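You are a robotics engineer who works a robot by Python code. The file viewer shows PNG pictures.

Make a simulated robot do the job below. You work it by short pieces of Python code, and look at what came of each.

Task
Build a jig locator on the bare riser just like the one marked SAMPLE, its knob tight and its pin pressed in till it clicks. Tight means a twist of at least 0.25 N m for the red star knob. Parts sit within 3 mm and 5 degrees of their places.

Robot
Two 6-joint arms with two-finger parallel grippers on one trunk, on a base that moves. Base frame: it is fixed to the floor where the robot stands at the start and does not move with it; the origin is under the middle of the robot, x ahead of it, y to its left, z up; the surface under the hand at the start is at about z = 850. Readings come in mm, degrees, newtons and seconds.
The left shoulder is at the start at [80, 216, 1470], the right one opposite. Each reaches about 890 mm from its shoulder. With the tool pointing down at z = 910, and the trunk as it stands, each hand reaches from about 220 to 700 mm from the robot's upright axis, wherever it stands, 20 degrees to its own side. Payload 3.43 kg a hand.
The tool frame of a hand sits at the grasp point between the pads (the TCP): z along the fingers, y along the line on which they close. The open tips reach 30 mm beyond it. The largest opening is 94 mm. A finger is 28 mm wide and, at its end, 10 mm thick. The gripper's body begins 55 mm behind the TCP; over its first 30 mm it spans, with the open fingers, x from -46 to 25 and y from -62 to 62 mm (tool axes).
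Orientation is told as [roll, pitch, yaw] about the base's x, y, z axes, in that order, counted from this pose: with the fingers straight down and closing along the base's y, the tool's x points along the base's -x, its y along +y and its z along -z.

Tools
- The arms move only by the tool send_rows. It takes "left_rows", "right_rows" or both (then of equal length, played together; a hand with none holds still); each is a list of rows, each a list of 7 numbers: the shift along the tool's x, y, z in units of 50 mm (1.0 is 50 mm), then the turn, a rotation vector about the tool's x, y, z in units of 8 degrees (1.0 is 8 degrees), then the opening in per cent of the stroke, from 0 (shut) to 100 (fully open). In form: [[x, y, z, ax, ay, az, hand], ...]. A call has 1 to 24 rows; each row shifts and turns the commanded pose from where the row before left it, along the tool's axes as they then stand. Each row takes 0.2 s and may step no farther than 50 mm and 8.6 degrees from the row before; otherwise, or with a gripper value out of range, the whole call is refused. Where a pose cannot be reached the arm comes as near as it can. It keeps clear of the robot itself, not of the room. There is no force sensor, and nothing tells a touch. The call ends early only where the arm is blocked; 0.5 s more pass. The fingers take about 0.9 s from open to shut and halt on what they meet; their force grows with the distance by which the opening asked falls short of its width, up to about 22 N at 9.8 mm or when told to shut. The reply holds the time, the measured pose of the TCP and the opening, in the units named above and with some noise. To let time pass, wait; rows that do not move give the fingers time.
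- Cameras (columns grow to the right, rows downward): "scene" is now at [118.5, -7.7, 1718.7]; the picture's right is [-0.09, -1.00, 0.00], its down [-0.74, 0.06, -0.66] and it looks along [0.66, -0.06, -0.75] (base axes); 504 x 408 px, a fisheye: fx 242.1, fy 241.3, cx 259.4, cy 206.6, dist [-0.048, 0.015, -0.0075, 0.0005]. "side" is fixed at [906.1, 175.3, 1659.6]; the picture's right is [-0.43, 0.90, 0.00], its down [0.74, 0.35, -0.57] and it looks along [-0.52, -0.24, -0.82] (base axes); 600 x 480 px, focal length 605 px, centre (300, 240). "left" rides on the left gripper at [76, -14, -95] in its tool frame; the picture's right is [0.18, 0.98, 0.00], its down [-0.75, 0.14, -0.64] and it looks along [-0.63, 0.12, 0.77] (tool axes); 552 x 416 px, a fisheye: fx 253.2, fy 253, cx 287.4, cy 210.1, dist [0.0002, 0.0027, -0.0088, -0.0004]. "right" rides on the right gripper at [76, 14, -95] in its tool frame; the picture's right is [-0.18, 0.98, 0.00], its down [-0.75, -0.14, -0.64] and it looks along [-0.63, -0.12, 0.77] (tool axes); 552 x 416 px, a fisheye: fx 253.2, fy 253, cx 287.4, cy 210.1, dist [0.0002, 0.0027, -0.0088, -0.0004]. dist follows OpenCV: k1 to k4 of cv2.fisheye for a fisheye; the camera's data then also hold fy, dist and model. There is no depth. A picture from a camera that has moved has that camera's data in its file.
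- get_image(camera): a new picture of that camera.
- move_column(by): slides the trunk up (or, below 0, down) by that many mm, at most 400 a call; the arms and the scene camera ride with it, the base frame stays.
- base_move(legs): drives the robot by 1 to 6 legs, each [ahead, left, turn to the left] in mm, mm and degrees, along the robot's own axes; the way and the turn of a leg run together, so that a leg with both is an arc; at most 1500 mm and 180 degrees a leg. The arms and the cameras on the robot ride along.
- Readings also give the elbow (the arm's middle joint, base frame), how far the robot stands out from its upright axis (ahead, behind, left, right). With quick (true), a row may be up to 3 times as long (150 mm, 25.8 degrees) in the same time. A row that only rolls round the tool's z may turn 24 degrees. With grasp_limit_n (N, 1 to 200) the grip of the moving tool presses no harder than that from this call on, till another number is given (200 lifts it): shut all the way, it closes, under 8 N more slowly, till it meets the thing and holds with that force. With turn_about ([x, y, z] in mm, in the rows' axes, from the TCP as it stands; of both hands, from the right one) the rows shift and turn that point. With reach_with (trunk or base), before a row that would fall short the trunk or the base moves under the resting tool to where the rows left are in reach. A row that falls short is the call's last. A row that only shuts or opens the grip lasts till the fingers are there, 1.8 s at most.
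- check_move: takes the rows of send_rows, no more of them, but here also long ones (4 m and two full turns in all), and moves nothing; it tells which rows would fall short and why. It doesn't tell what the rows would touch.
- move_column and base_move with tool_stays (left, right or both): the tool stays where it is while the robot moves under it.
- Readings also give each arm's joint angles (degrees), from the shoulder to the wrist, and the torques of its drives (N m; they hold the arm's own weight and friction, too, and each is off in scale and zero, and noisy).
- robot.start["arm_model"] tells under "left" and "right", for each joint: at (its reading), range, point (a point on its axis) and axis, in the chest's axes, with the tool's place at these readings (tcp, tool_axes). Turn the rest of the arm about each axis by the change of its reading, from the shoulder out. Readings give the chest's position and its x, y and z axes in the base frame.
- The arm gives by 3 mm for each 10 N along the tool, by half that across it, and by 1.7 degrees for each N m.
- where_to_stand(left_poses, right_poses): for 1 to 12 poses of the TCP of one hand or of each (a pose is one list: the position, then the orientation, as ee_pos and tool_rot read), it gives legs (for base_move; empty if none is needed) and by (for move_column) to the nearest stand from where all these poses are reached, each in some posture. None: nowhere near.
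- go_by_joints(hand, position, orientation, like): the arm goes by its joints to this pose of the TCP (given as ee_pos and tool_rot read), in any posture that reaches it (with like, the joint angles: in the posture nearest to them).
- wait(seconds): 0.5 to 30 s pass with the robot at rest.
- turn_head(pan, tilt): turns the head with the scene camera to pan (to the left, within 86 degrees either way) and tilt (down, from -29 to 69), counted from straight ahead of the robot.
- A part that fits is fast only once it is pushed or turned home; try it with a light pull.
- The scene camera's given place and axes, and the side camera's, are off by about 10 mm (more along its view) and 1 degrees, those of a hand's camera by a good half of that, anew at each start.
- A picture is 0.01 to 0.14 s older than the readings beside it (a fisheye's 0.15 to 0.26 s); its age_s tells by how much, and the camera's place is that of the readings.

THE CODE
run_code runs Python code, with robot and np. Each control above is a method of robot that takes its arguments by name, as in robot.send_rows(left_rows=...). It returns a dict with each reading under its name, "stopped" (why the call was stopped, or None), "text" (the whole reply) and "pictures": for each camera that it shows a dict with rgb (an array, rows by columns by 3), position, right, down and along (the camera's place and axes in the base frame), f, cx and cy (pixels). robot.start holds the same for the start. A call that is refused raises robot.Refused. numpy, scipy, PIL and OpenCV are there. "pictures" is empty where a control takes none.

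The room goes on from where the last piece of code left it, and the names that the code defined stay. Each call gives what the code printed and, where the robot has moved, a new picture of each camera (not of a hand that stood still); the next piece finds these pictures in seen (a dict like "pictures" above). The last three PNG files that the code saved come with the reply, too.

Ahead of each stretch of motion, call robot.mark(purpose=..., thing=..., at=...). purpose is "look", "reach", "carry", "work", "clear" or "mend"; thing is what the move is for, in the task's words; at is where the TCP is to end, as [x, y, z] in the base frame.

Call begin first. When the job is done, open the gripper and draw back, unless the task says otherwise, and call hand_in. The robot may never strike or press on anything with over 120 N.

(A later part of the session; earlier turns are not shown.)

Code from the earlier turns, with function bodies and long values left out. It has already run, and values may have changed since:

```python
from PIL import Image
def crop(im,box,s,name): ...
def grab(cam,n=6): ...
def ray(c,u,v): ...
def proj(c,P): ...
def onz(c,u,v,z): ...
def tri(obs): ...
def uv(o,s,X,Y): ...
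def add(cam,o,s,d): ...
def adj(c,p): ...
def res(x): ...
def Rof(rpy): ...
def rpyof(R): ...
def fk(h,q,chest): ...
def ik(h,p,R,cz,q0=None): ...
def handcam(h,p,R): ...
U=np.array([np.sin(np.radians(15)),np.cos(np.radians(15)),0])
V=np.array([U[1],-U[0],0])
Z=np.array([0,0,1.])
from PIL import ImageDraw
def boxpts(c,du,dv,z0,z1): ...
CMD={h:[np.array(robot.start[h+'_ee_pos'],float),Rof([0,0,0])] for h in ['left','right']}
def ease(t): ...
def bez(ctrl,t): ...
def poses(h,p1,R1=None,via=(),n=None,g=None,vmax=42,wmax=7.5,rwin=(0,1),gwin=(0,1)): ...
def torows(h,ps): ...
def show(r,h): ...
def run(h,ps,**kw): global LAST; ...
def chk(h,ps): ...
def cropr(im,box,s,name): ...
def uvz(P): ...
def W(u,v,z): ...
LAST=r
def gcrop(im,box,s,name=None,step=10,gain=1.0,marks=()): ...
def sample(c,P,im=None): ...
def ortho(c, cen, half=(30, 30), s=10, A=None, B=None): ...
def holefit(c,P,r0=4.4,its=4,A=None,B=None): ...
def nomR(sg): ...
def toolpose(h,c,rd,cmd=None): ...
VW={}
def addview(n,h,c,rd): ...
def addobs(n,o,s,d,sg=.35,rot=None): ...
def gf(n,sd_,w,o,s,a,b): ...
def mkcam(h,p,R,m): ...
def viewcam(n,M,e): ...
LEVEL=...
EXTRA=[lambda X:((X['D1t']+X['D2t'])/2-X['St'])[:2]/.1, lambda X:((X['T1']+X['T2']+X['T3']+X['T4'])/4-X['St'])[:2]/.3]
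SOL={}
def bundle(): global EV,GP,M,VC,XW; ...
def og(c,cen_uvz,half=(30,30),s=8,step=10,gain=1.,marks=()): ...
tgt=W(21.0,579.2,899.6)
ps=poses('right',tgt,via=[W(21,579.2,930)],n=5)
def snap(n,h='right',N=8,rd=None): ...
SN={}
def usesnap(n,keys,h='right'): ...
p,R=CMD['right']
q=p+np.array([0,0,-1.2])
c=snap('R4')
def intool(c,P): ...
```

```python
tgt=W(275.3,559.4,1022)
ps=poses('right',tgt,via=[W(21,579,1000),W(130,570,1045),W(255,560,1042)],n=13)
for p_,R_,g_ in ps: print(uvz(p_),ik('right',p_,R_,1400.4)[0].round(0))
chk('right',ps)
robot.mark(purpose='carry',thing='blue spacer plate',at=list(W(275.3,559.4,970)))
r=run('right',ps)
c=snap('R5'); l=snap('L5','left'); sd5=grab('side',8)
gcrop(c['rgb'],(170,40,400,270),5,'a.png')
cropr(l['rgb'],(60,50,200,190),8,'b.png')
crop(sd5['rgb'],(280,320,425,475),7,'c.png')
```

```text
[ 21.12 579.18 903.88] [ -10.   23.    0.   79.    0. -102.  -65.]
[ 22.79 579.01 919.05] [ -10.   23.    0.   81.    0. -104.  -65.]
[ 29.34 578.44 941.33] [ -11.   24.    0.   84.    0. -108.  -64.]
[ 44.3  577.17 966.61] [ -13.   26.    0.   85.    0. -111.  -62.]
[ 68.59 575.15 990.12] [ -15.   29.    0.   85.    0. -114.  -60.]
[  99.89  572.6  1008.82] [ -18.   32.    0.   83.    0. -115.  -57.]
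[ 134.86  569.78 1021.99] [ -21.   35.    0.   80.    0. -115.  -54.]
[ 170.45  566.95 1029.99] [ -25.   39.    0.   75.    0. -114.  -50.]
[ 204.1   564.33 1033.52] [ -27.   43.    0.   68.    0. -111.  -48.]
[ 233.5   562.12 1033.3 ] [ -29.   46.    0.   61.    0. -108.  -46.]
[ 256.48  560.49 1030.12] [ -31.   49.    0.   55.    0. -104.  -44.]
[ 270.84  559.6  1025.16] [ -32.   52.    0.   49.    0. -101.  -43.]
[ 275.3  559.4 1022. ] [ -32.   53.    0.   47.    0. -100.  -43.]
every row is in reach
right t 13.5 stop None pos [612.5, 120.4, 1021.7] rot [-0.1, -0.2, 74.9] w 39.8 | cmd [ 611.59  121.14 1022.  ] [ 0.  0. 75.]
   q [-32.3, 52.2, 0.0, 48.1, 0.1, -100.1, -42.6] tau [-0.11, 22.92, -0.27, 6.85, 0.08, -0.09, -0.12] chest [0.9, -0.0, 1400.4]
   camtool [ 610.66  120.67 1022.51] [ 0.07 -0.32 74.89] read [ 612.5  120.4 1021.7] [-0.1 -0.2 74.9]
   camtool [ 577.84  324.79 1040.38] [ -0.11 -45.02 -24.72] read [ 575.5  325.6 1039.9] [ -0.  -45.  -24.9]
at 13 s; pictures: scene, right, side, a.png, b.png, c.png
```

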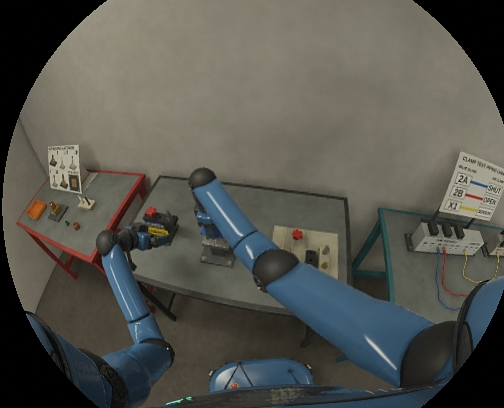

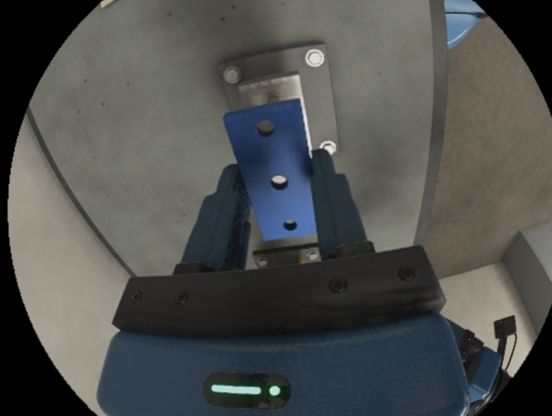

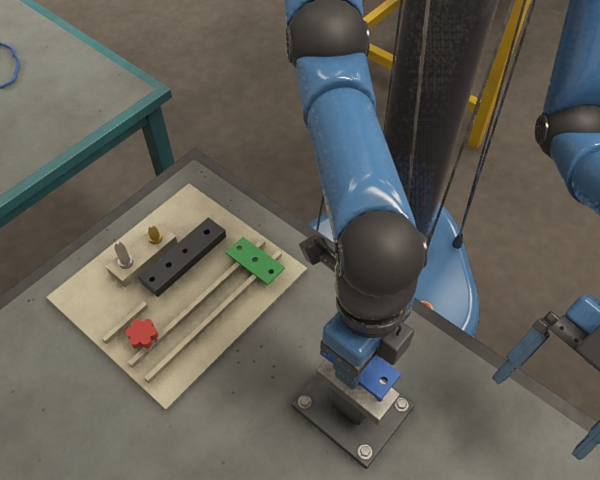

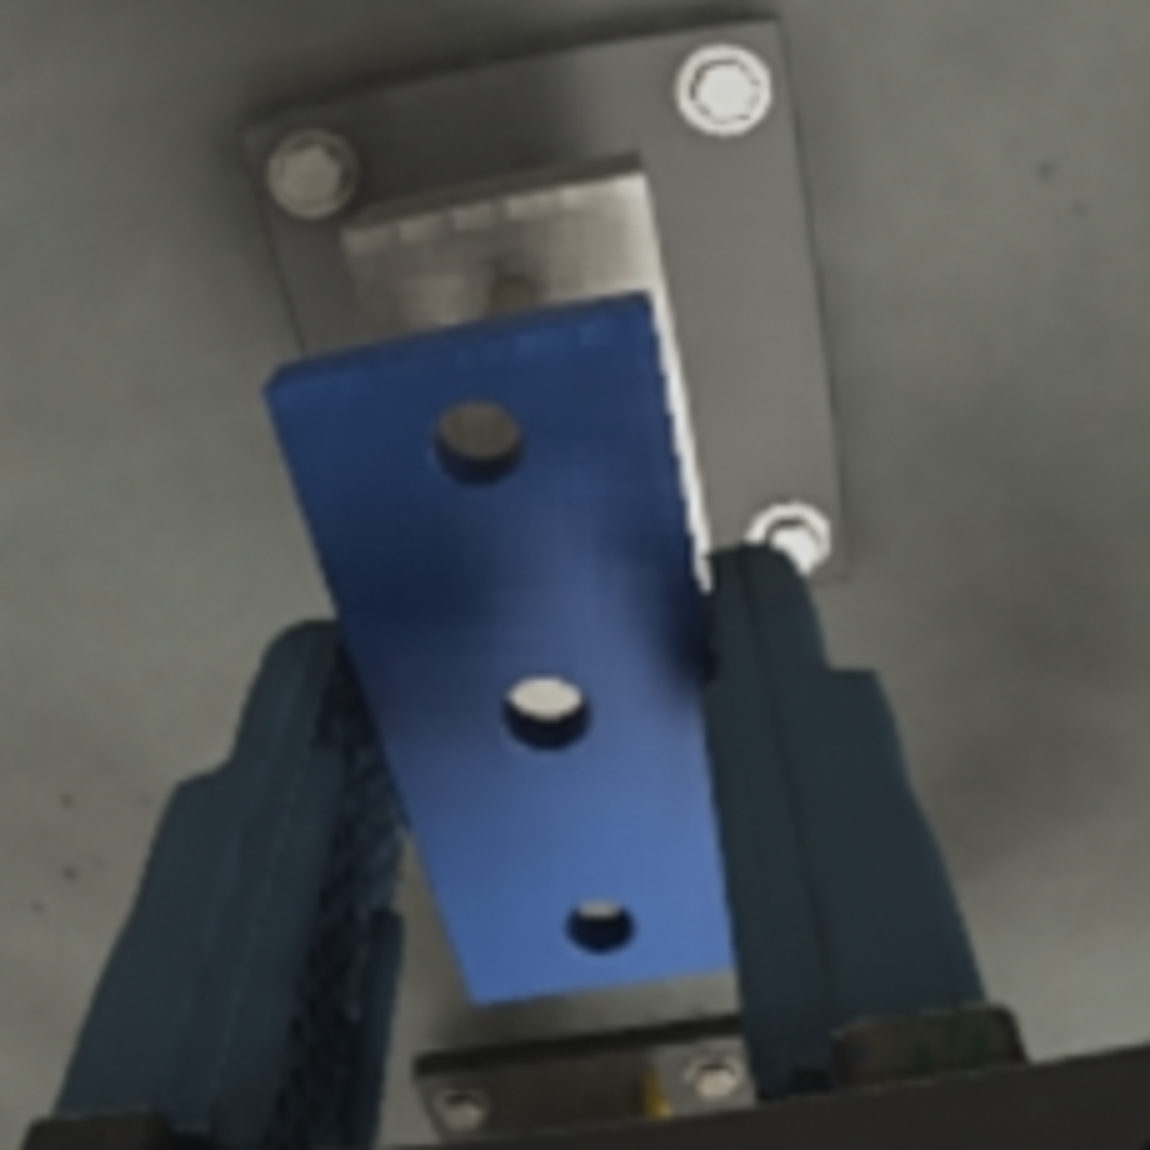

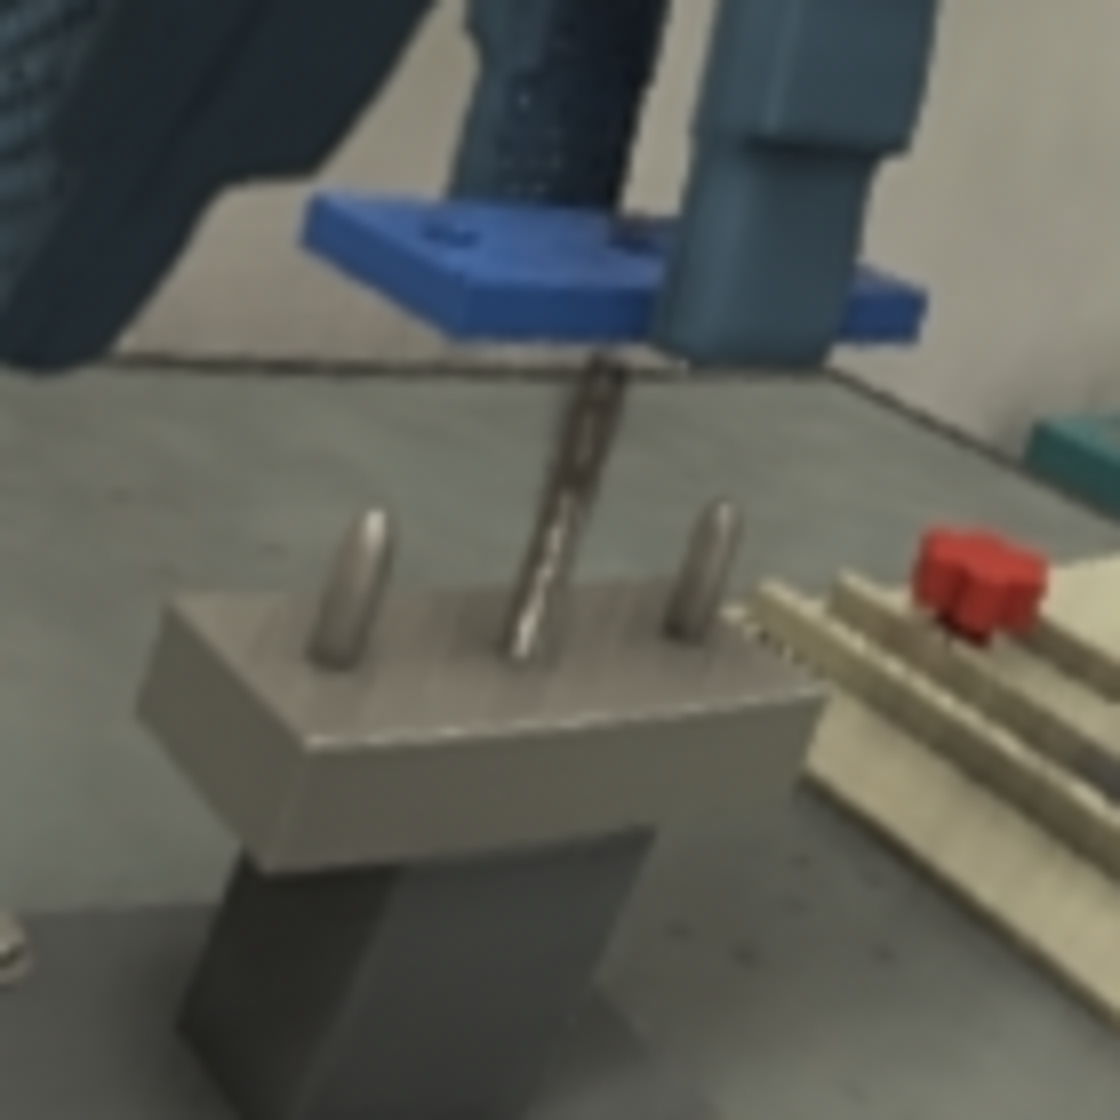

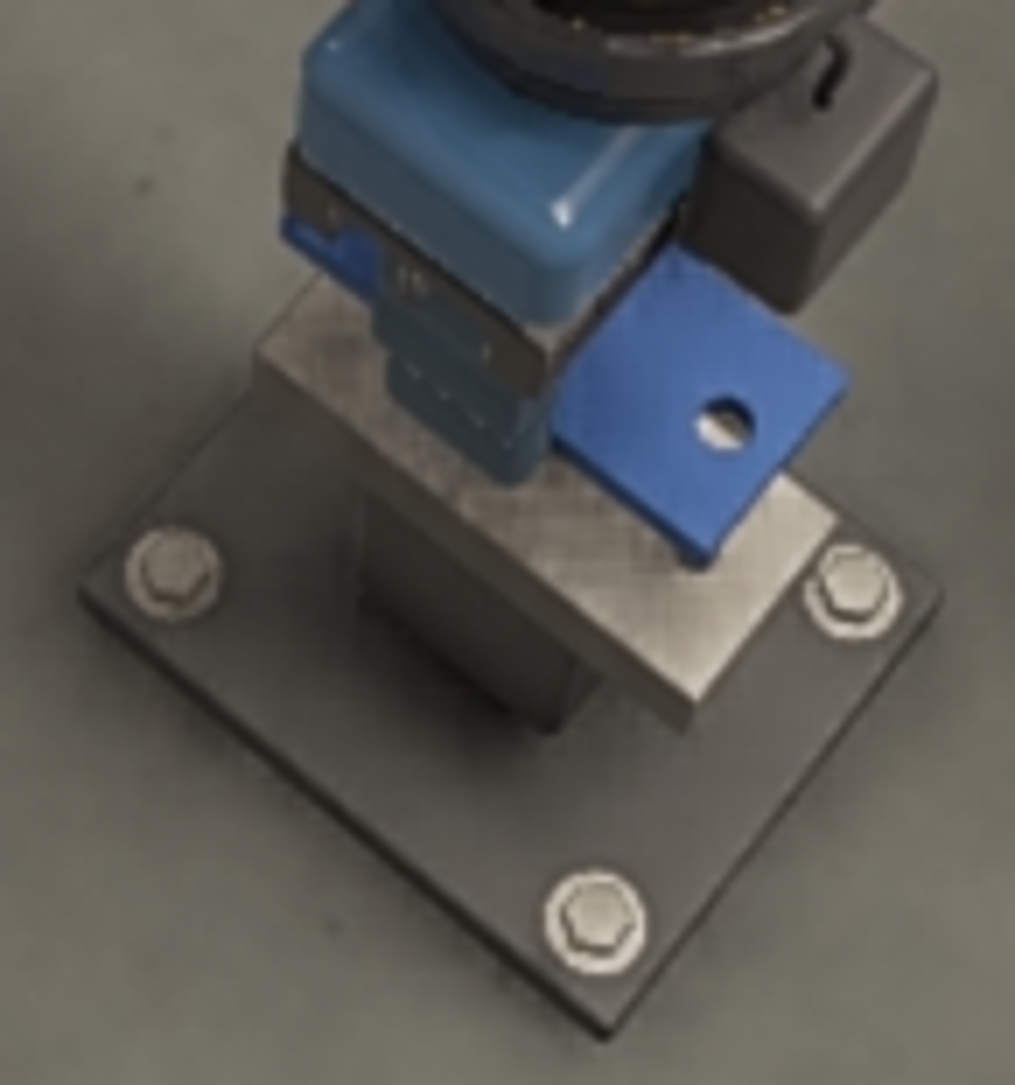

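```python
c=SN['R5']; VW['R5']=dict(h='right',c=c['raw'],pose=c['pose'],obs={})
addobs('R5',(170,40),5,dict(RA=(725,91),RC=(311,172),RB=(795,549),T1=(645,175),T4=(340,232),Q1=(655,307),Q4=(264,390),Q3=(476,1004)),.4)
for k,x in [('H1',33.7),('H2',-.3),('H3',-34.3)]:
    P,rr,e=holefit(c,c['pose'][0]+c['pose'][1]@np.array([x,0,22.8]),4.4); q=proj(c,P)[0]; VW['R5']['obs'][k]=(q[0],q[1],.12+e*.8); print(k,intool(c,P),rr,e,uvz(P))
addobs('L2',(60,50),8,dict(Q3=(316,195),Q2=(466,291),Q1=(927,294),H3=(450,233),H2=(634,241)),.4,rot=(140,140))
addobs('side',(280,320),7,dict(H3=(726,423),Q2=(851,380),Q3=(710,555)),.35)
LEVEL.append(['H1','H2','H3','Q1','Q2','Q3','Q4'])
EXTRA+= [lambda X:((X['H1']+X['H3'])/2-X['H2'])[:2]/.1, lambda X:((X['Q1']+X['Q3'])/2-X['H2'])[:2]/.2, lambda X:((X['Q2']+X['Q4'])/2-X['H2'])[:2]/.2,
  lambda X:(np.linalg.norm(X['H1']-X['H3'])-np.linalg.norm(X['B1']-X['B3']))/.1, lambda X:(np.linalg.norm(X['D1t']-X['D2t'])-np.linalg.norm(X['B1']-X['B3']))/.1]
for k,(u,v) in dict(H1=(241.6,559.4),H2=(275.6,559.4),H3=(309.6,559.4),Q1=(231,539.5),Q2=(320,539.5),Q3=(320,579),Q4=(231,579)).items(): SOL[k]=W(u,v,999)
bundle()
print('tool',uvz(VW['R5']['pose'][0]+EV['R5'][:3]))
```

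```text
H1 [33.63  0.08 22.8 ] 4.559610815489445 0.10619428456417436 [241.19 559.4  999.15]
H2 [-0.22  0.03 22.8 ] 4.885058640653075 0.621659435897226 [275.05 559.52 999.31]
H3 [-34.76   0.08  22.8 ] 4.037098703032751 0.5508279632212892 [309.58 559.53 999.46]
R0 rms 0.16 E [ 0.05  0.24 -0.09 -0.03 -0.03 -0.04] {}
R1 rms 0.17 E [-0.52 -0.09 -0.15  0.02  0.07 -0.04] {}
R2 rms 0.12 E [-0.02 -1.   -0.16 -0.01 -0.05  0.06] {}
L0 rms 0.24 E [ 0.29  0.31 -0.39  0.06  0.01  0.02] {'BT': [-1.0, 0.0]}
L2 rms 0.43 E [-0.67 -0.02  0.05 -0.02  0.03 -0.08] {'Q3': [0.7, 0.1], 'Q2': [-0.1, 1.0], 'H3': [0.0, -0.8], 'H2': [-0.4, -1.1]}
side rms 0.22 E [0. 0. 0. 0. 0. 0.] {}
scene rms 0.28 E [0. 0. 0. 0. 0. 0.] {'RC': [-0.8, -0.2]}
R3 rms 0.13 E [ 0.44  0.3   0.97 -0.    0.03  0.04] {}
R5 rms 0.25 E [ 0.32 -0.03  0.   -0.05  0.03 -0.03] {}
grip rms 0.34869331449107827
scene [-1.91 -3.6  -3.81  0.24 -0.88 -0.15] +- [5.69 5.91 3.74 0.34 0.32 0.23]
side [ 7.78 -0.42 -0.2   0.21 -0.1  -0.17] +- [2.33 2.22 1.86 0.14 0.15 0.11]
left [ 1.62  2.35 -2.75  0.53 -0.14 -0.1 ] +- [0.98 1.05 1.07 0.19 0.16 0.12]
right [ 1.44  4.89 -3.39  0.25  0.21  0.37] +- [0.48 0.3  0.8  0.11 0.1  0.05]
{'F': array([13.37,  1.09, 29.56]), 'Bk': array([-13.27,   0.91,  29.67]), 'S': array([13.72, 14.45,  0.26]), 'N': array([-11.68,  -1.11,   5.2 ]), 's1': array([ 24.06,  39.35, -64.48]), 's2': array([ 24.07,  21.58, -64.46]), 'b1': array([ 23.41,  46.71, -55.85])}
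G1 [-13.17 479.24 872.93] +- [0.36 0.39 0.87]
G2 [ 20.69 479.17 872.92] +- [0.35 0.41 0.86]
G3 [ 54.49 479.12 872.89] +- [0.35 0.44 0.86]
B2 [ 21.01 579.01 875.79] +- [0.36 0.42 0.88]
B3 [ 54.89 578.92 875.81] +- [0.37 0.45 0.88]
K1 [-72.24 492.01 875.72] +- [0.38 0.39 0.89]
K4 [-71.96 607.99 875.7 ] +- [0.43 0.44 0.9 ]
ST [-123.4   614.04  929.5 ] +- [1.17 1.   1.45]
BT [-123.49  554.11  908.82] +- [1.09 0.92 1.61]
M2 [ 84.85 429.19 855.34] +- [0.44 0.55 0.93]
RC [224.72 599.47 866.93] +- [0.53 0.66 0.93]
T4 [226.5  580.43 939.23] +- [0.51 0.64 0.89]
RA [224.91 517.79 866.92] +- [0.5  0.67 0.93]
B1 [-12.93 579.02 875.81] +- [0.37 0.41 0.88]
K2 [-72.06 539.74 875.73] +- [0.4  0.43 0.9 ]
K3 [-72.04 573.86 875.72] +- [0.4  0.43 0.9 ]
M3 [ 86.06 727.79 855.33] +- [0.66 0.67 0.93]
KN [-10.6  678.28 884.21] +- [1.28 1.53 2.07]
RB [326.8  517.43 866.98] +- [0.58 0.79 0.93]
T1 [227.07 537.17 939.19] +- [0.48 0.63 0.9 ]
T2 [324.8  537.6  939.21] +- [0.63 0.8  0.89]
T3 [324.85 579.72 939.18] +- [0.66 0.79 0.89]
D2t [309.4  558.52 962.08] +- [0.63 0.75 0.93]
D1t [241.59 558.66 962.05] +- [0.6  0.65 0.94]
St [275.52 558.6  983.25] +- [0.51 0.69 0.98]
RD [326.98 599.5  866.95] +- [0.69 0.82 0.93]
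Q3 [ 319.54  579.35 1000.04] +- [0.56 0.75 0.88]
Q2 [ 319.83  540.32 1000.01] +- [0.58 0.77 0.89]
Q1 [ 230.33  539.94 1000.06] +- [0.46 0.61 0.89]
H3 [ 308.85  559.9  1000.09] +- [0.52 0.7  0.89]
H2 [ 274.95  559.76 1000.07] +- [0.46 0.64 0.89]
M1 [-182.45  430.42  855.32] +- [0.96 0.92 0.93]
M4 [-181.42  728.83  855.32] +- [0.84 1.03 0.94]
Q4 [ 230.3   579.21 1000.06] +- [0.5  0.61 0.89]
H1 [ 241.02  559.62 1000.05] +- [0.45 0.6  0.89]
tool [ 274.77  559.86 1022.11]
at 13 s; pictures: none, as the robot has not moved
```

```python
def overlay(c,box,s,curves,name=None,rot=False,gain=1.,rgb=None):
    x0,y0,x1,y1=box; im=c['rgb'] if rgb is None else rgb
    I=Image.fromarray(np.clip(im[y0:y1,x0:x1].astype(float)*gain,0,255).astype(np.uint8)).resize((int((x1-x0)*s),int((y1-y0)*s)),Image.BICUBIC); d=ImageDraw.Draw(I)
    for P,col in curves:
        q=(proj(c,P)-[x0,y0]+.5)*s-.5
        for a,b in q: d.point([a,b],fill=col); d.point([a+1,b],fill=col)
    if rot: I=I.rotate(180)
    if name: I.save(name)
    return np.array(I)
def seg(a,b,n=25): return np.linspace(a,b,n)
def poly(*p,n=25): return np.vstack([seg(a,b,n) for a,b in zip(p,p[1:]+p[:1])])
def circ(P,r_,n=32,A=U,B=V): t=np.linspace(0,2*np.pi,n,endpoint=False); return P+r_*(np.cos(t)[:,None]*A+np.sin(t)[:,None]*B)
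def cyl(c,P,r_,z0,z1,n=12):
    d=c['position']-P; d[2]=0; nrm=np.cross(d,Z); nrm/=np.linalg.norm(nrm); b=np.array([P[0],P[1],0])
    return np.vstack([seg(b+s_*r_*nrm+z0*Z,b+s_*r_*nrm+z1*Z,n) for s_ in(1,-1)])
def riser(c):
    cv=[(poly(*[XW[k] for k in('T1','T2','T3','T4')]),'lime')]
    for k,zt in [('D1t',956),('D2t',956),('St',983)]:
        cv+= [(cyl(c,XW[k],4,939.2,zt),'lime'),(circ(XW[k]*[1,1,0]+939.2*Z,4,16),'lime'),(XW[k][None],'red')]
    return cv
pl=[(poly(*[XW[k] for k in('Q1','Q2','Q3','Q4')]),'yellow'),(poly(*[XW[k]-8*Z for k in('Q1','Q2','Q3','Q4')]),'orange')]+[(circ(XW[k],4.6,20),'yellow') for k in('H1','H2','H3')]
overlay(VC['L2'],(80,80,190,170),11,riser(VC['L2'])+pl,'a.png',rot=True,rgb=SN['L5']['rgb'])
overlay(VC['R5'],(215,60,330,200),8,riser(VC['R5'])+pl,'b.png',gain=1.3)
overlay(VC['side'],(305,335,410,430),10,riser(VC['side']),'c.png')
```

```text
at 13 s; pictures: a.png, b.png, c.png
```

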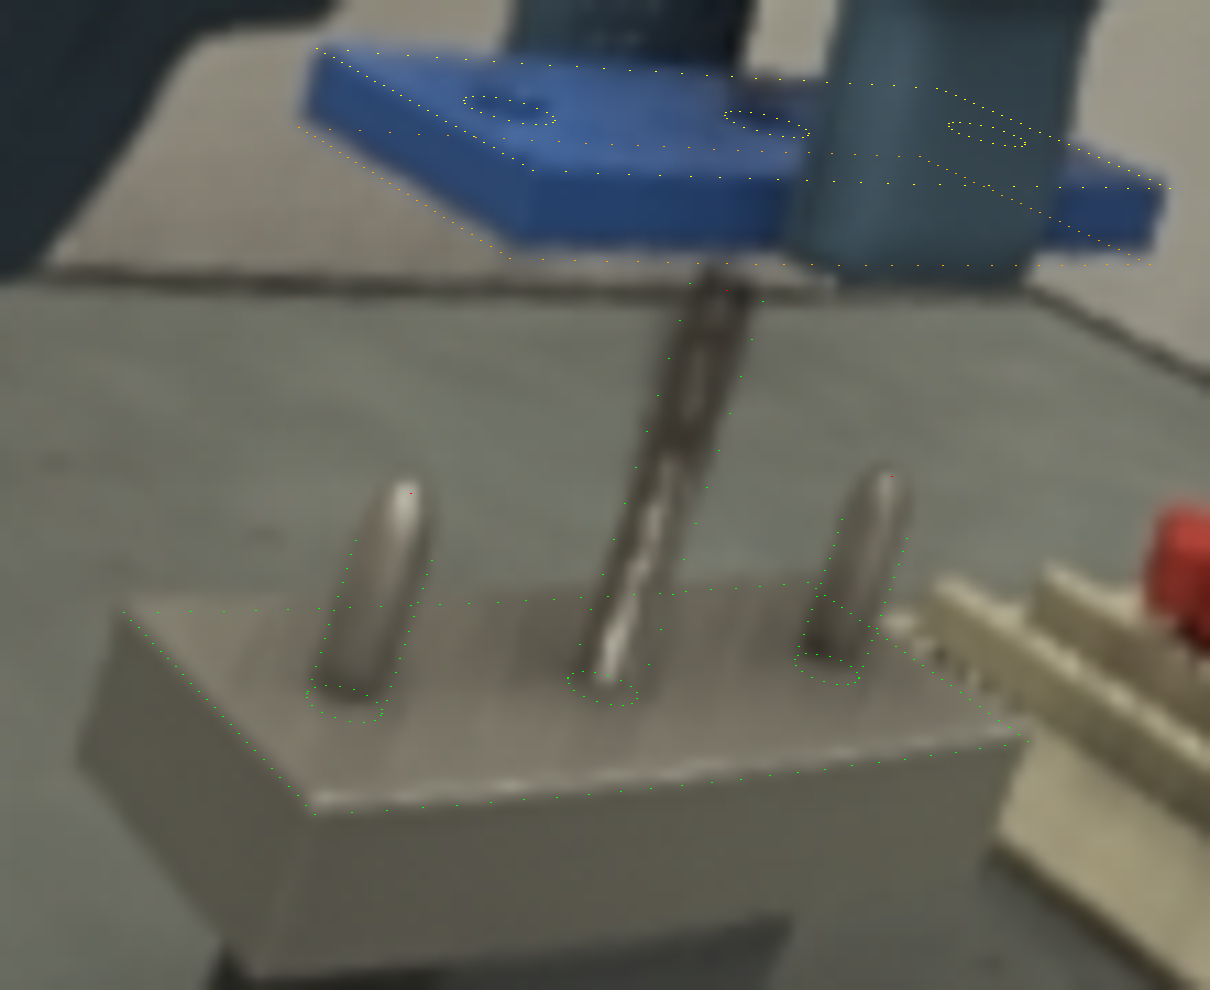

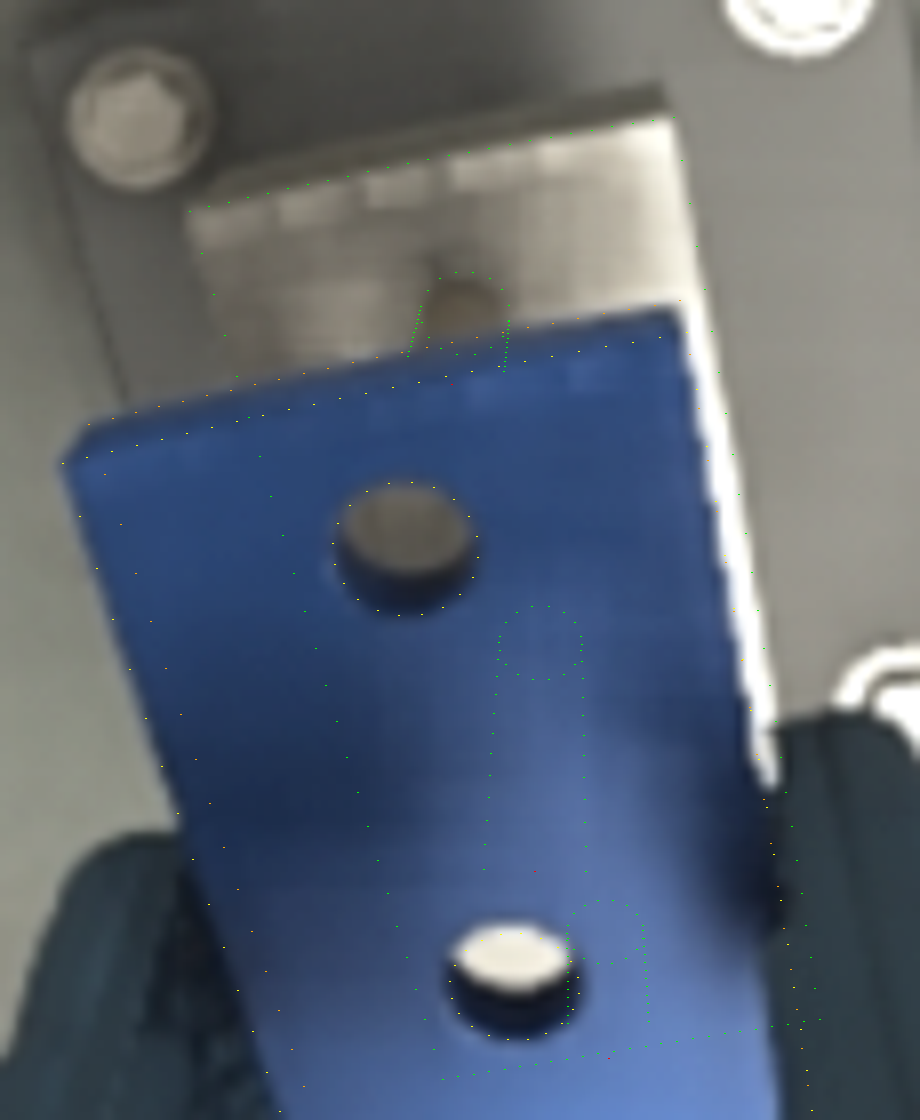

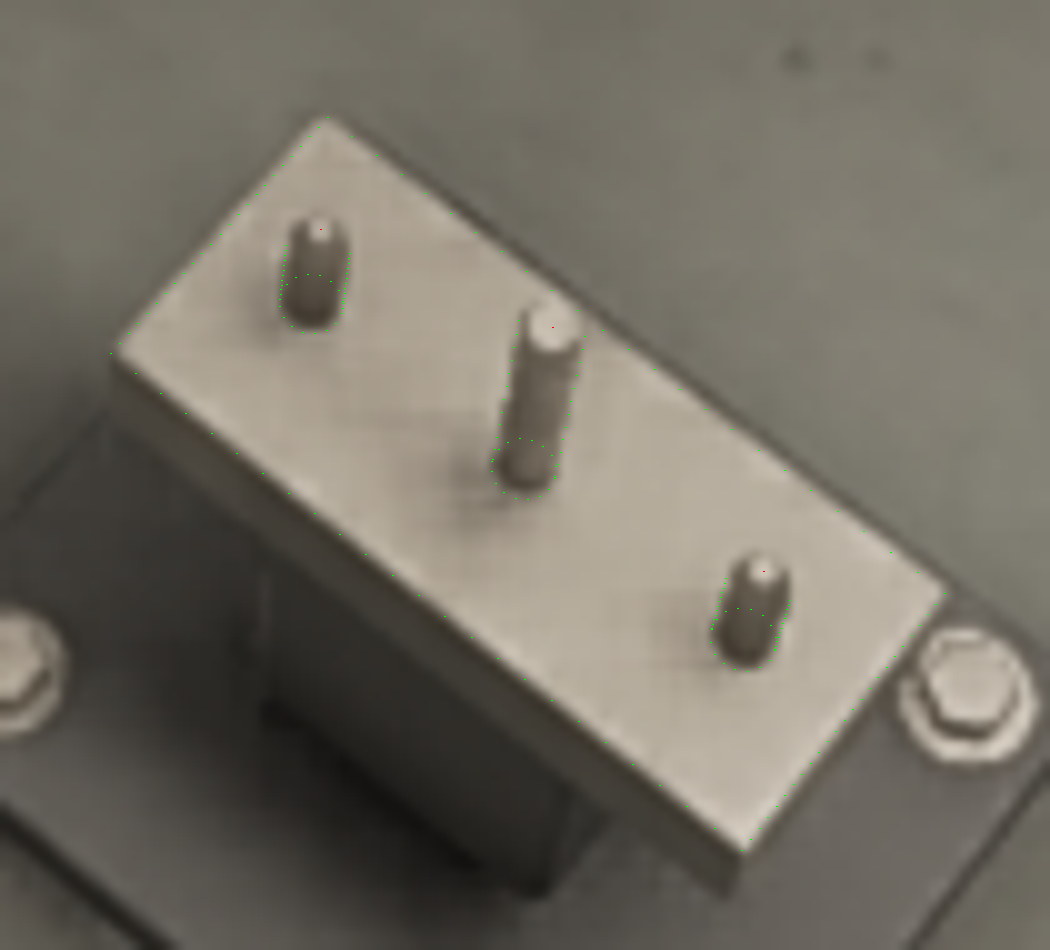

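```python
p,R=CMD['right']
q=p+0.5*U-1.15*V
R=Rof([0,0,75.2])
r=run('right',[(q-3*Z,R,0),(q-6*Z,R,0),(q-9*Z,R,0),(q-12*Z,R,0),(q-15*Z,R,0)])
def look(n,rb=(215,80,330,240),lb=(70,80,190,180),gain=1.3):
    c=snap('R'+n); l=snap('L'+n,'left')
    gcrop(c['rgb'],rb,7,'a.png',gain=gain); cropr(l['rgb'],lb,9,'b.png'); return c,l
c,l=look('6')
for k,x in [('H1',33.7),('H2',-.3),('H3',-34.3)]:
    P,rr,e=holefit(c,c['pose'][0]+c['pose'][1]@np.array([x,0,22.8]),4.4); print(k,intool(c,P),rr,e,uvz(P))
```

```text
right t 14.7 stop None pos [609.9, 120.1, 1006.0] rot [0.1, -0.1, 75.5] w 39.8 | cmd [ 610.61  121.92 1007.  ] [ 0.   0.  75.2]
   q [-32.4, 52.0, 0.0, 45.7, 0.1, -97.7, -43.0] tau [-0.4, 22.88, -0.34, 7.17, -0.01, 0.01, -0.12] chest [0.9, 0.1, 1400.4]
   camtool [ 610.25  121.66 1007.46] [ 0.1  -0.14 75.36] read [ 609.9  120.1 1006. ] [ 0.1 -0.1 75.5]
   camtool [ 576.6   326.04 1040.78] [ -0.17 -45.07 -24.74] read [ 575.6  325.7 1039.9] [ -0.  -45.  -24.9]
H1 [33.53 -0.01 22.8 ] 4.589243773954298 0.15452078373049272 [241.18 558.22 983.86]
H2 [-0.76 -0.21 22.8 ] 4.521855802092373 0.4175392451862207 [275.47 558.16 983.93]
H3 [-34.69   0.11  22.8 ] 4.067396596932329 0.5725113930949371 [309.39 557.59 984.  ]
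at 15 s; pictures: scene, right, side, a.png, b.png
```

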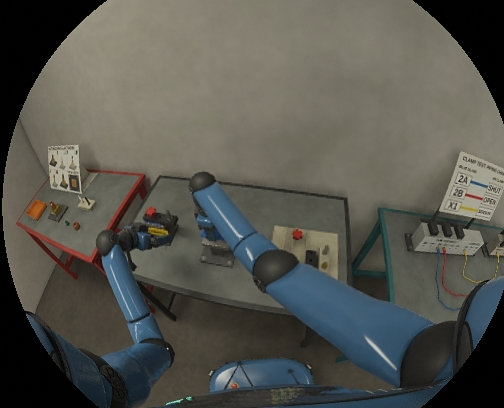

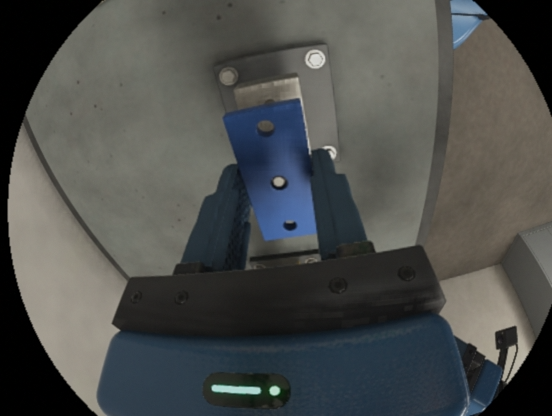

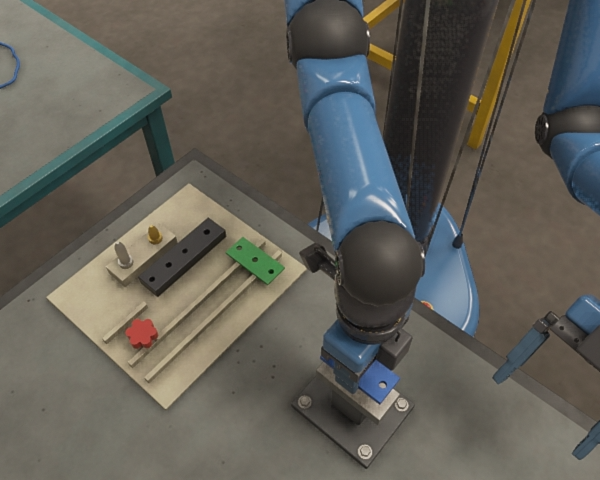

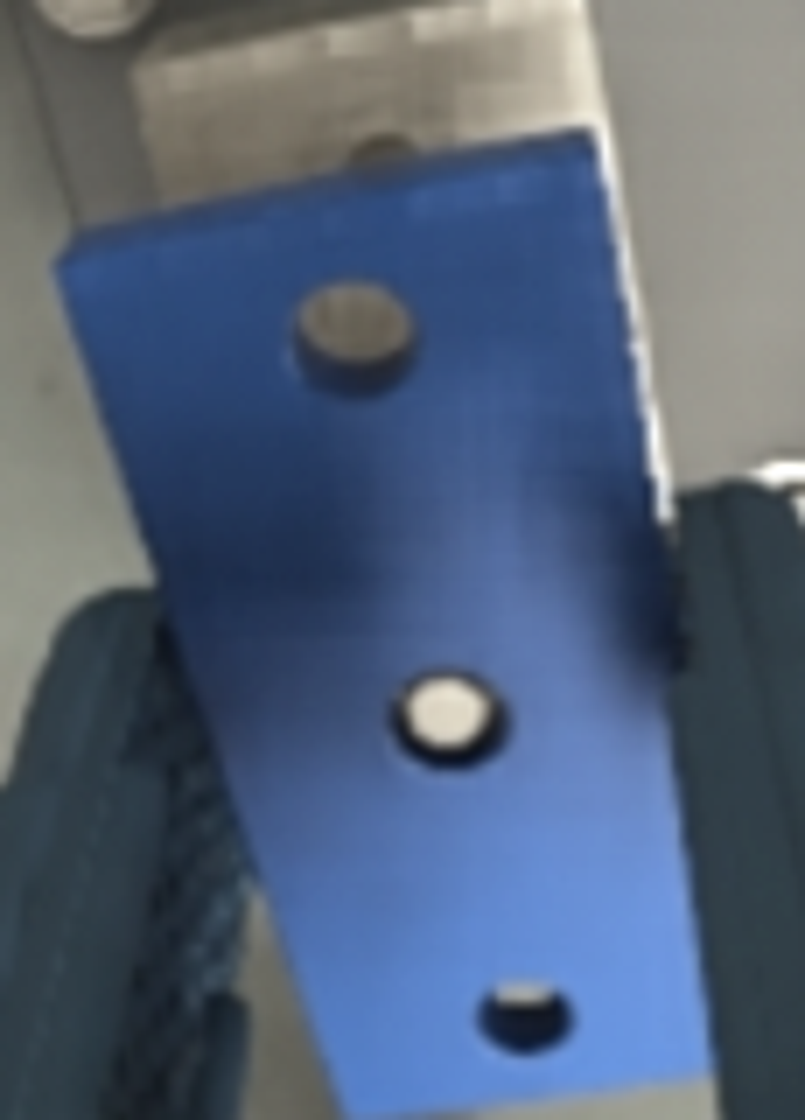

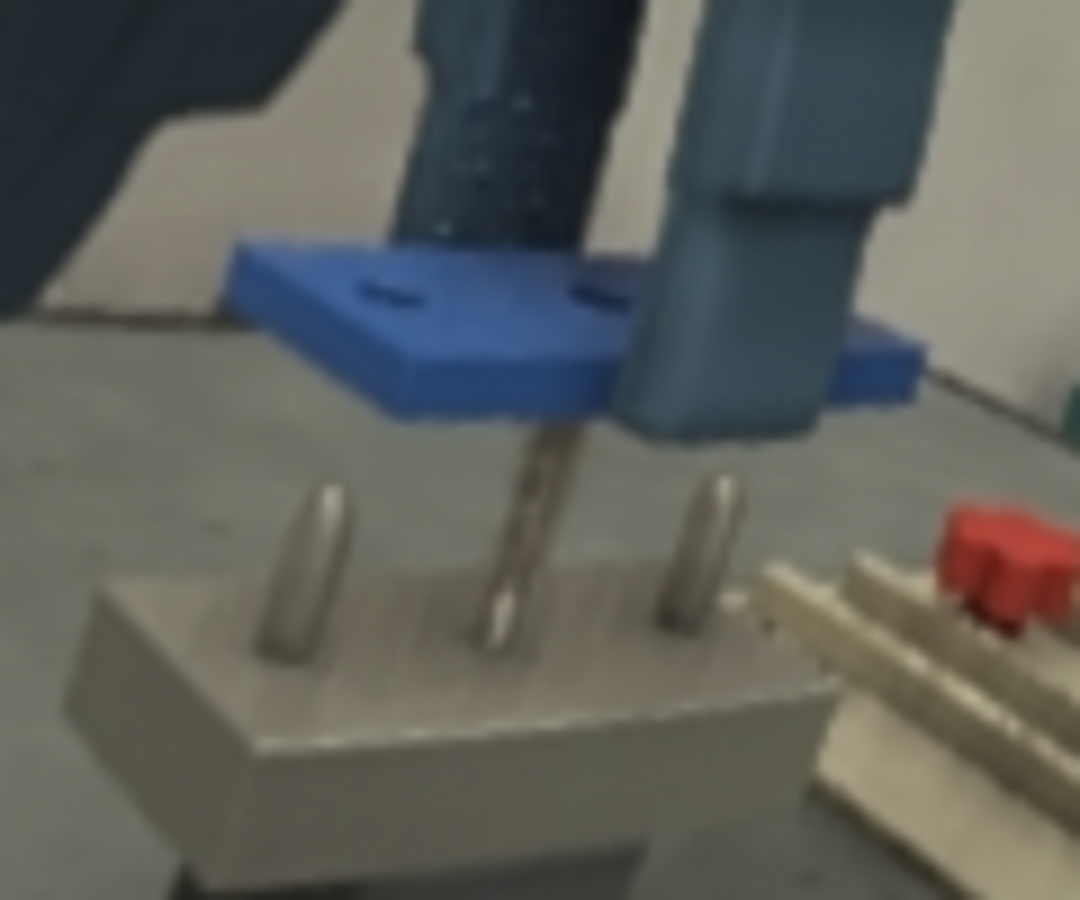

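```python
p,R=CMD['right']
q=p+0.2*V; q[2]=970.2
r=run('right',poses('right',q,Rof([0,0,75.0]),n=8))
c,l=look('7')
```

```text
right t 16.5 stop None pos [612.4, 122.1, 969.9] rot [0.0, -0.1, 74.9] w 39.8 | cmd [610.8  121.86 970.2 ] [ 0.  0. 75.]
   q [-32.4, 52.9, 0.0, 37.3, 0.1, -90.2, -42.5] tau [-0.51, 21.89, -0.3, 5.77, -0.2, 0.0, -0.08] chest [0.5, -0.0, 1400.5]
   camtool [610.95 121.86 970.18] [ 0.05 -0.15 74.86] read [612.4 122.1 969.9] [-0.  -0.1 74.9]
   camtool [ 576.3   326.04 1041.01] [ -0.15 -45.08 -24.75] read [ 575.3  325.6 1040.1] [  0.  -45.1 -24.9]
at 17 s; pictures: scene, right, side, a.png, b.png
```

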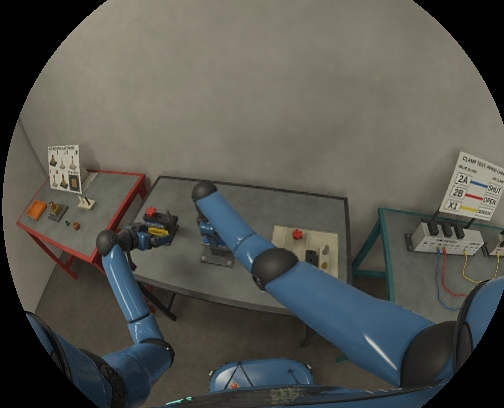

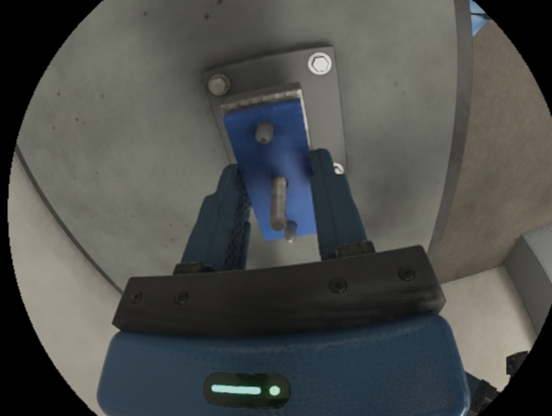

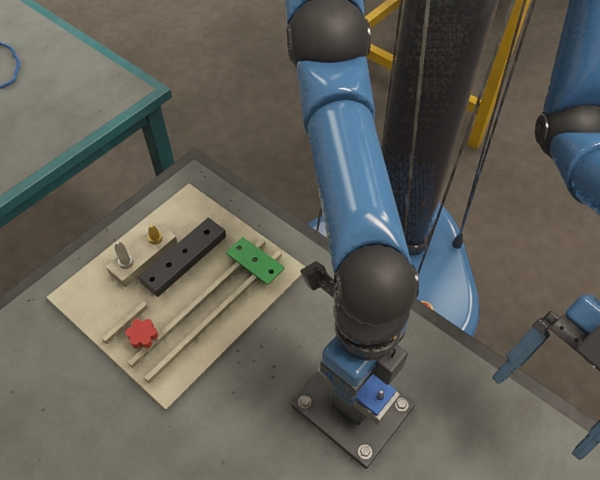

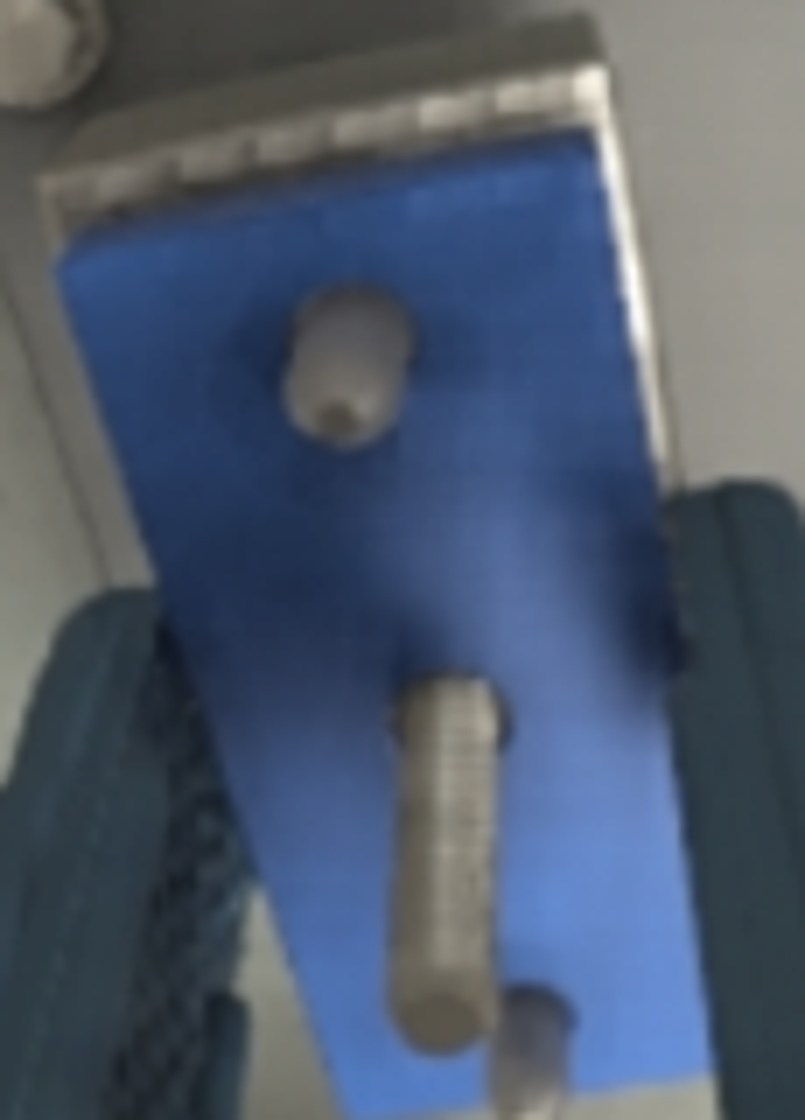

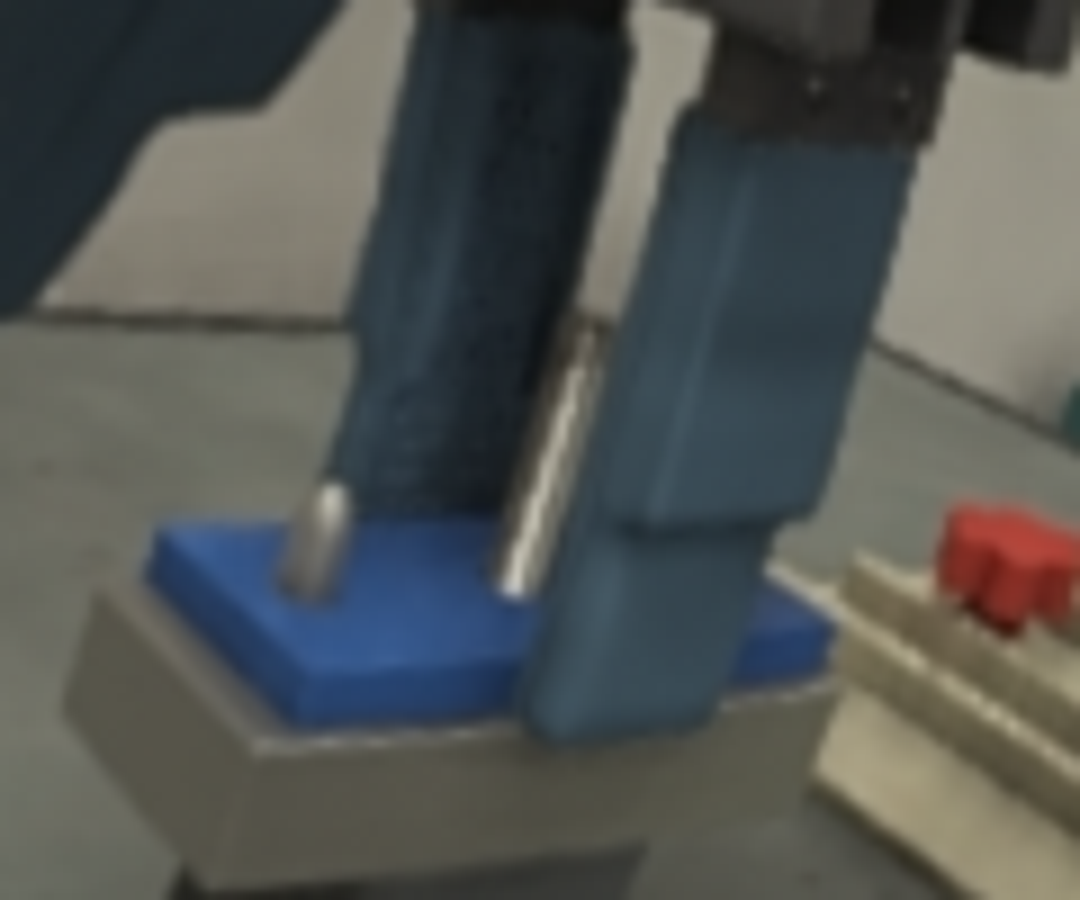

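```python
Image.fromarray(np.hstack([og(VC[n],(-95,530,876),(50,45),6) for n in ['R0','side']])).save('a.png')
for u,v in [(-72,512),(-40,516),(0,520),(50,530),(100,540),(150,550),(215,559)]:
    print(u,v,[(z,round(ik('right',W(u,v,z),Rof([0,0,0]),1400.4)[0][5])) for z in (888,915,930,950,980,1010,1030)])
```

```text
-72 512 [(888, -105), (915, -110), (930, -113), (950, -116), (980, -121), (1010, -126), (1030, -130)]
-40 516 [(888, -105), (915, -109), (930, -112), (950, -115), (980, -120), (1010, -126), (1030, -129)]
0 520 [(888, -104), (915, -108), (930, -111), (950, -114), (980, -119), (1010, -124), (1030, -127)]
50 530 [(888, -101), (915, -106), (930, -109), (950, -112), (980, -117), (1010, -122), (1030, -125)]
100 540 [(888, -98), (915, -103), (930, -106), (950, -109), (980, -114), (1010, -118), (1030, -121)]
150 550 [(888, -94), (915, -99), (930, -101), (950, -105), (980, -109), (1010, -114), (1030, -117)]
215 559 [(888, -84), (915, -90), (930, -93), (950, -97), (980, -102), (1010, -107), (1030, -110)]
at 17 s; pictures: a.png
```

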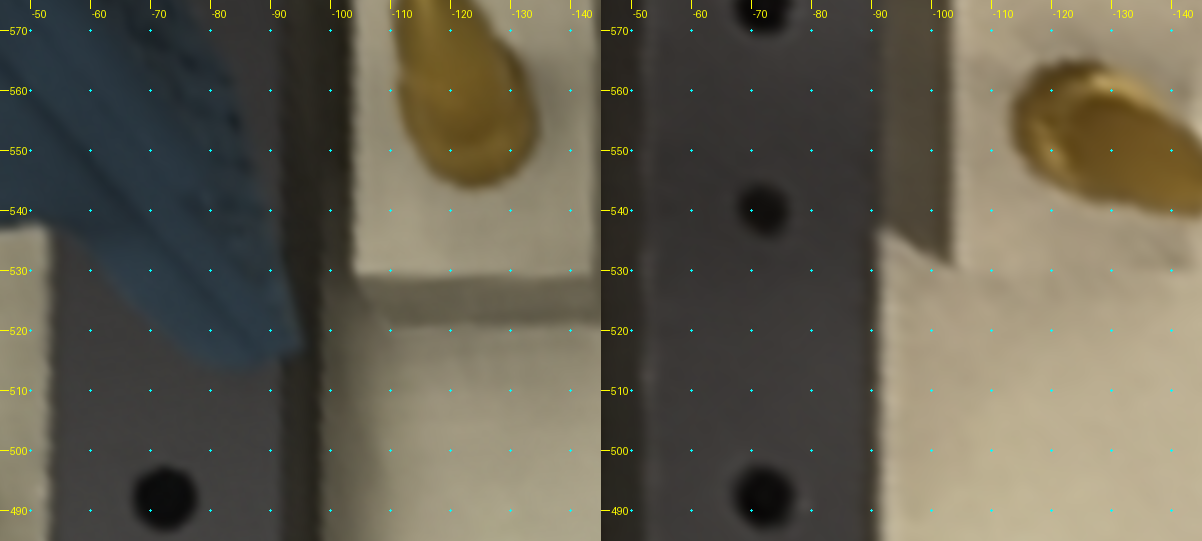

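```python
p,R=CMD['right']
robot.mark(purpose='clear',thing='blue spacer plate',at=list(p))
r=run('right',[(p,R,55)])
tgt=W(-72.1,512.5,922)
ps=poses('right',tgt,Rof([0,0,-15]),via=[W(265,558.7,1000),W(150,555,990),W(30,520,950),W(-66,512.5,945)],n=18,rwin=(0.18,0.97),wmax=8.5)
for p_,R_,g_ in ps: print(uvz(p_),rpyof(R_)[2].round(0),ik('right',p_,R_,1400.4)[0].round(0))
print(np.abs(np.array(torows('right',ps))).max(0))
chk('right',ps)
```

```text
right t 17.3 stop None pos [611.0, 121.0, 968.2] rot [0.0, -0.1, 74.9] w 51.5 | cmd [610.8  121.86 970.2 ] [ 0.  0. 75.]
   q [-32.4, 52.8, 0.0, 37.3, 0.1, -90.1, -42.5] tau [-0.51, 22.4, -0.29, 6.79, -0.02, -0.07, -0.07] chest [0.9, -0.0, 1400.4]
[274.27 558.46 973.07] 75.0 [-32.  52.   0.  39.   0. -91. -43.]
[267.09 558.25 978.8 ] 75.0 [-32.  51.   0.  43.   0. -94. -43.]
[253.26 557.46 983.13] 75.0 [-31.  48.   0.  50.   0. -97. -44.]
[234.38 555.91 985.13] 74.0 [ -30.   44.    0.   57.    0. -101.  -44.]
[211.68 553.57 985.03] 71.0 [ -29.   40.    0.   64.    0. -104.  -43.]
[186.09 550.47 983.17] 66.0 [ -27.   37.    0.   70.    0. -107.  -39.]
[158.44 546.7  979.9 ] 59.0 [ -25.   33.    0.   76.    0. -109.  -35.]
[129.47 542.41 975.54] 51.0 [ -23.   29.    0.   82.    0. -111.  -29.]
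[ 99.91 537.78 970.43] 43.0 [ -20.   25.    0.   87.    0. -112.  -22.]
[ 70.45 533.   964.84] 33.0 [ -18.   22.    0.   91.    0. -113.  -15.]
[ 41.8  528.32 959.05] 24.0 [ -15.   19.    0.   95.    0. -114.   -9.]
[ 14.66 523.94 953.23] 15.0 [ -12.   16.    0.   98.    0. -114.   -2.]
[-10.25 520.08 947.53] 6.0 [ -10.   14.    0.  100.    0. -114.    4.]
[-32.16 516.92 941.96] -2.0 [  -7.   12.    0.  102.    0. -114.    9.]
[-50.25 514.58 936.42] -8.0 [  -5.   10.    0.  103.    0. -113.   13.]
[-63.53 513.13 930.7 ] -12.0 [  -3.    9.    0.  104.    0. -113.   15.]
[-70.68 512.56 924.92] -15.0 [  -2.    8.    0.  103.    0. -112.   17.]
[-72.1 512.5 922. ] -15.0 [  -2.    8.    0.  103.    0. -111.   17.]
[ 0.58  0.39  0.12  0.    0.    1.18 55.  ]
every row is in reach
at 17 s; pictures: scene, right, side
```

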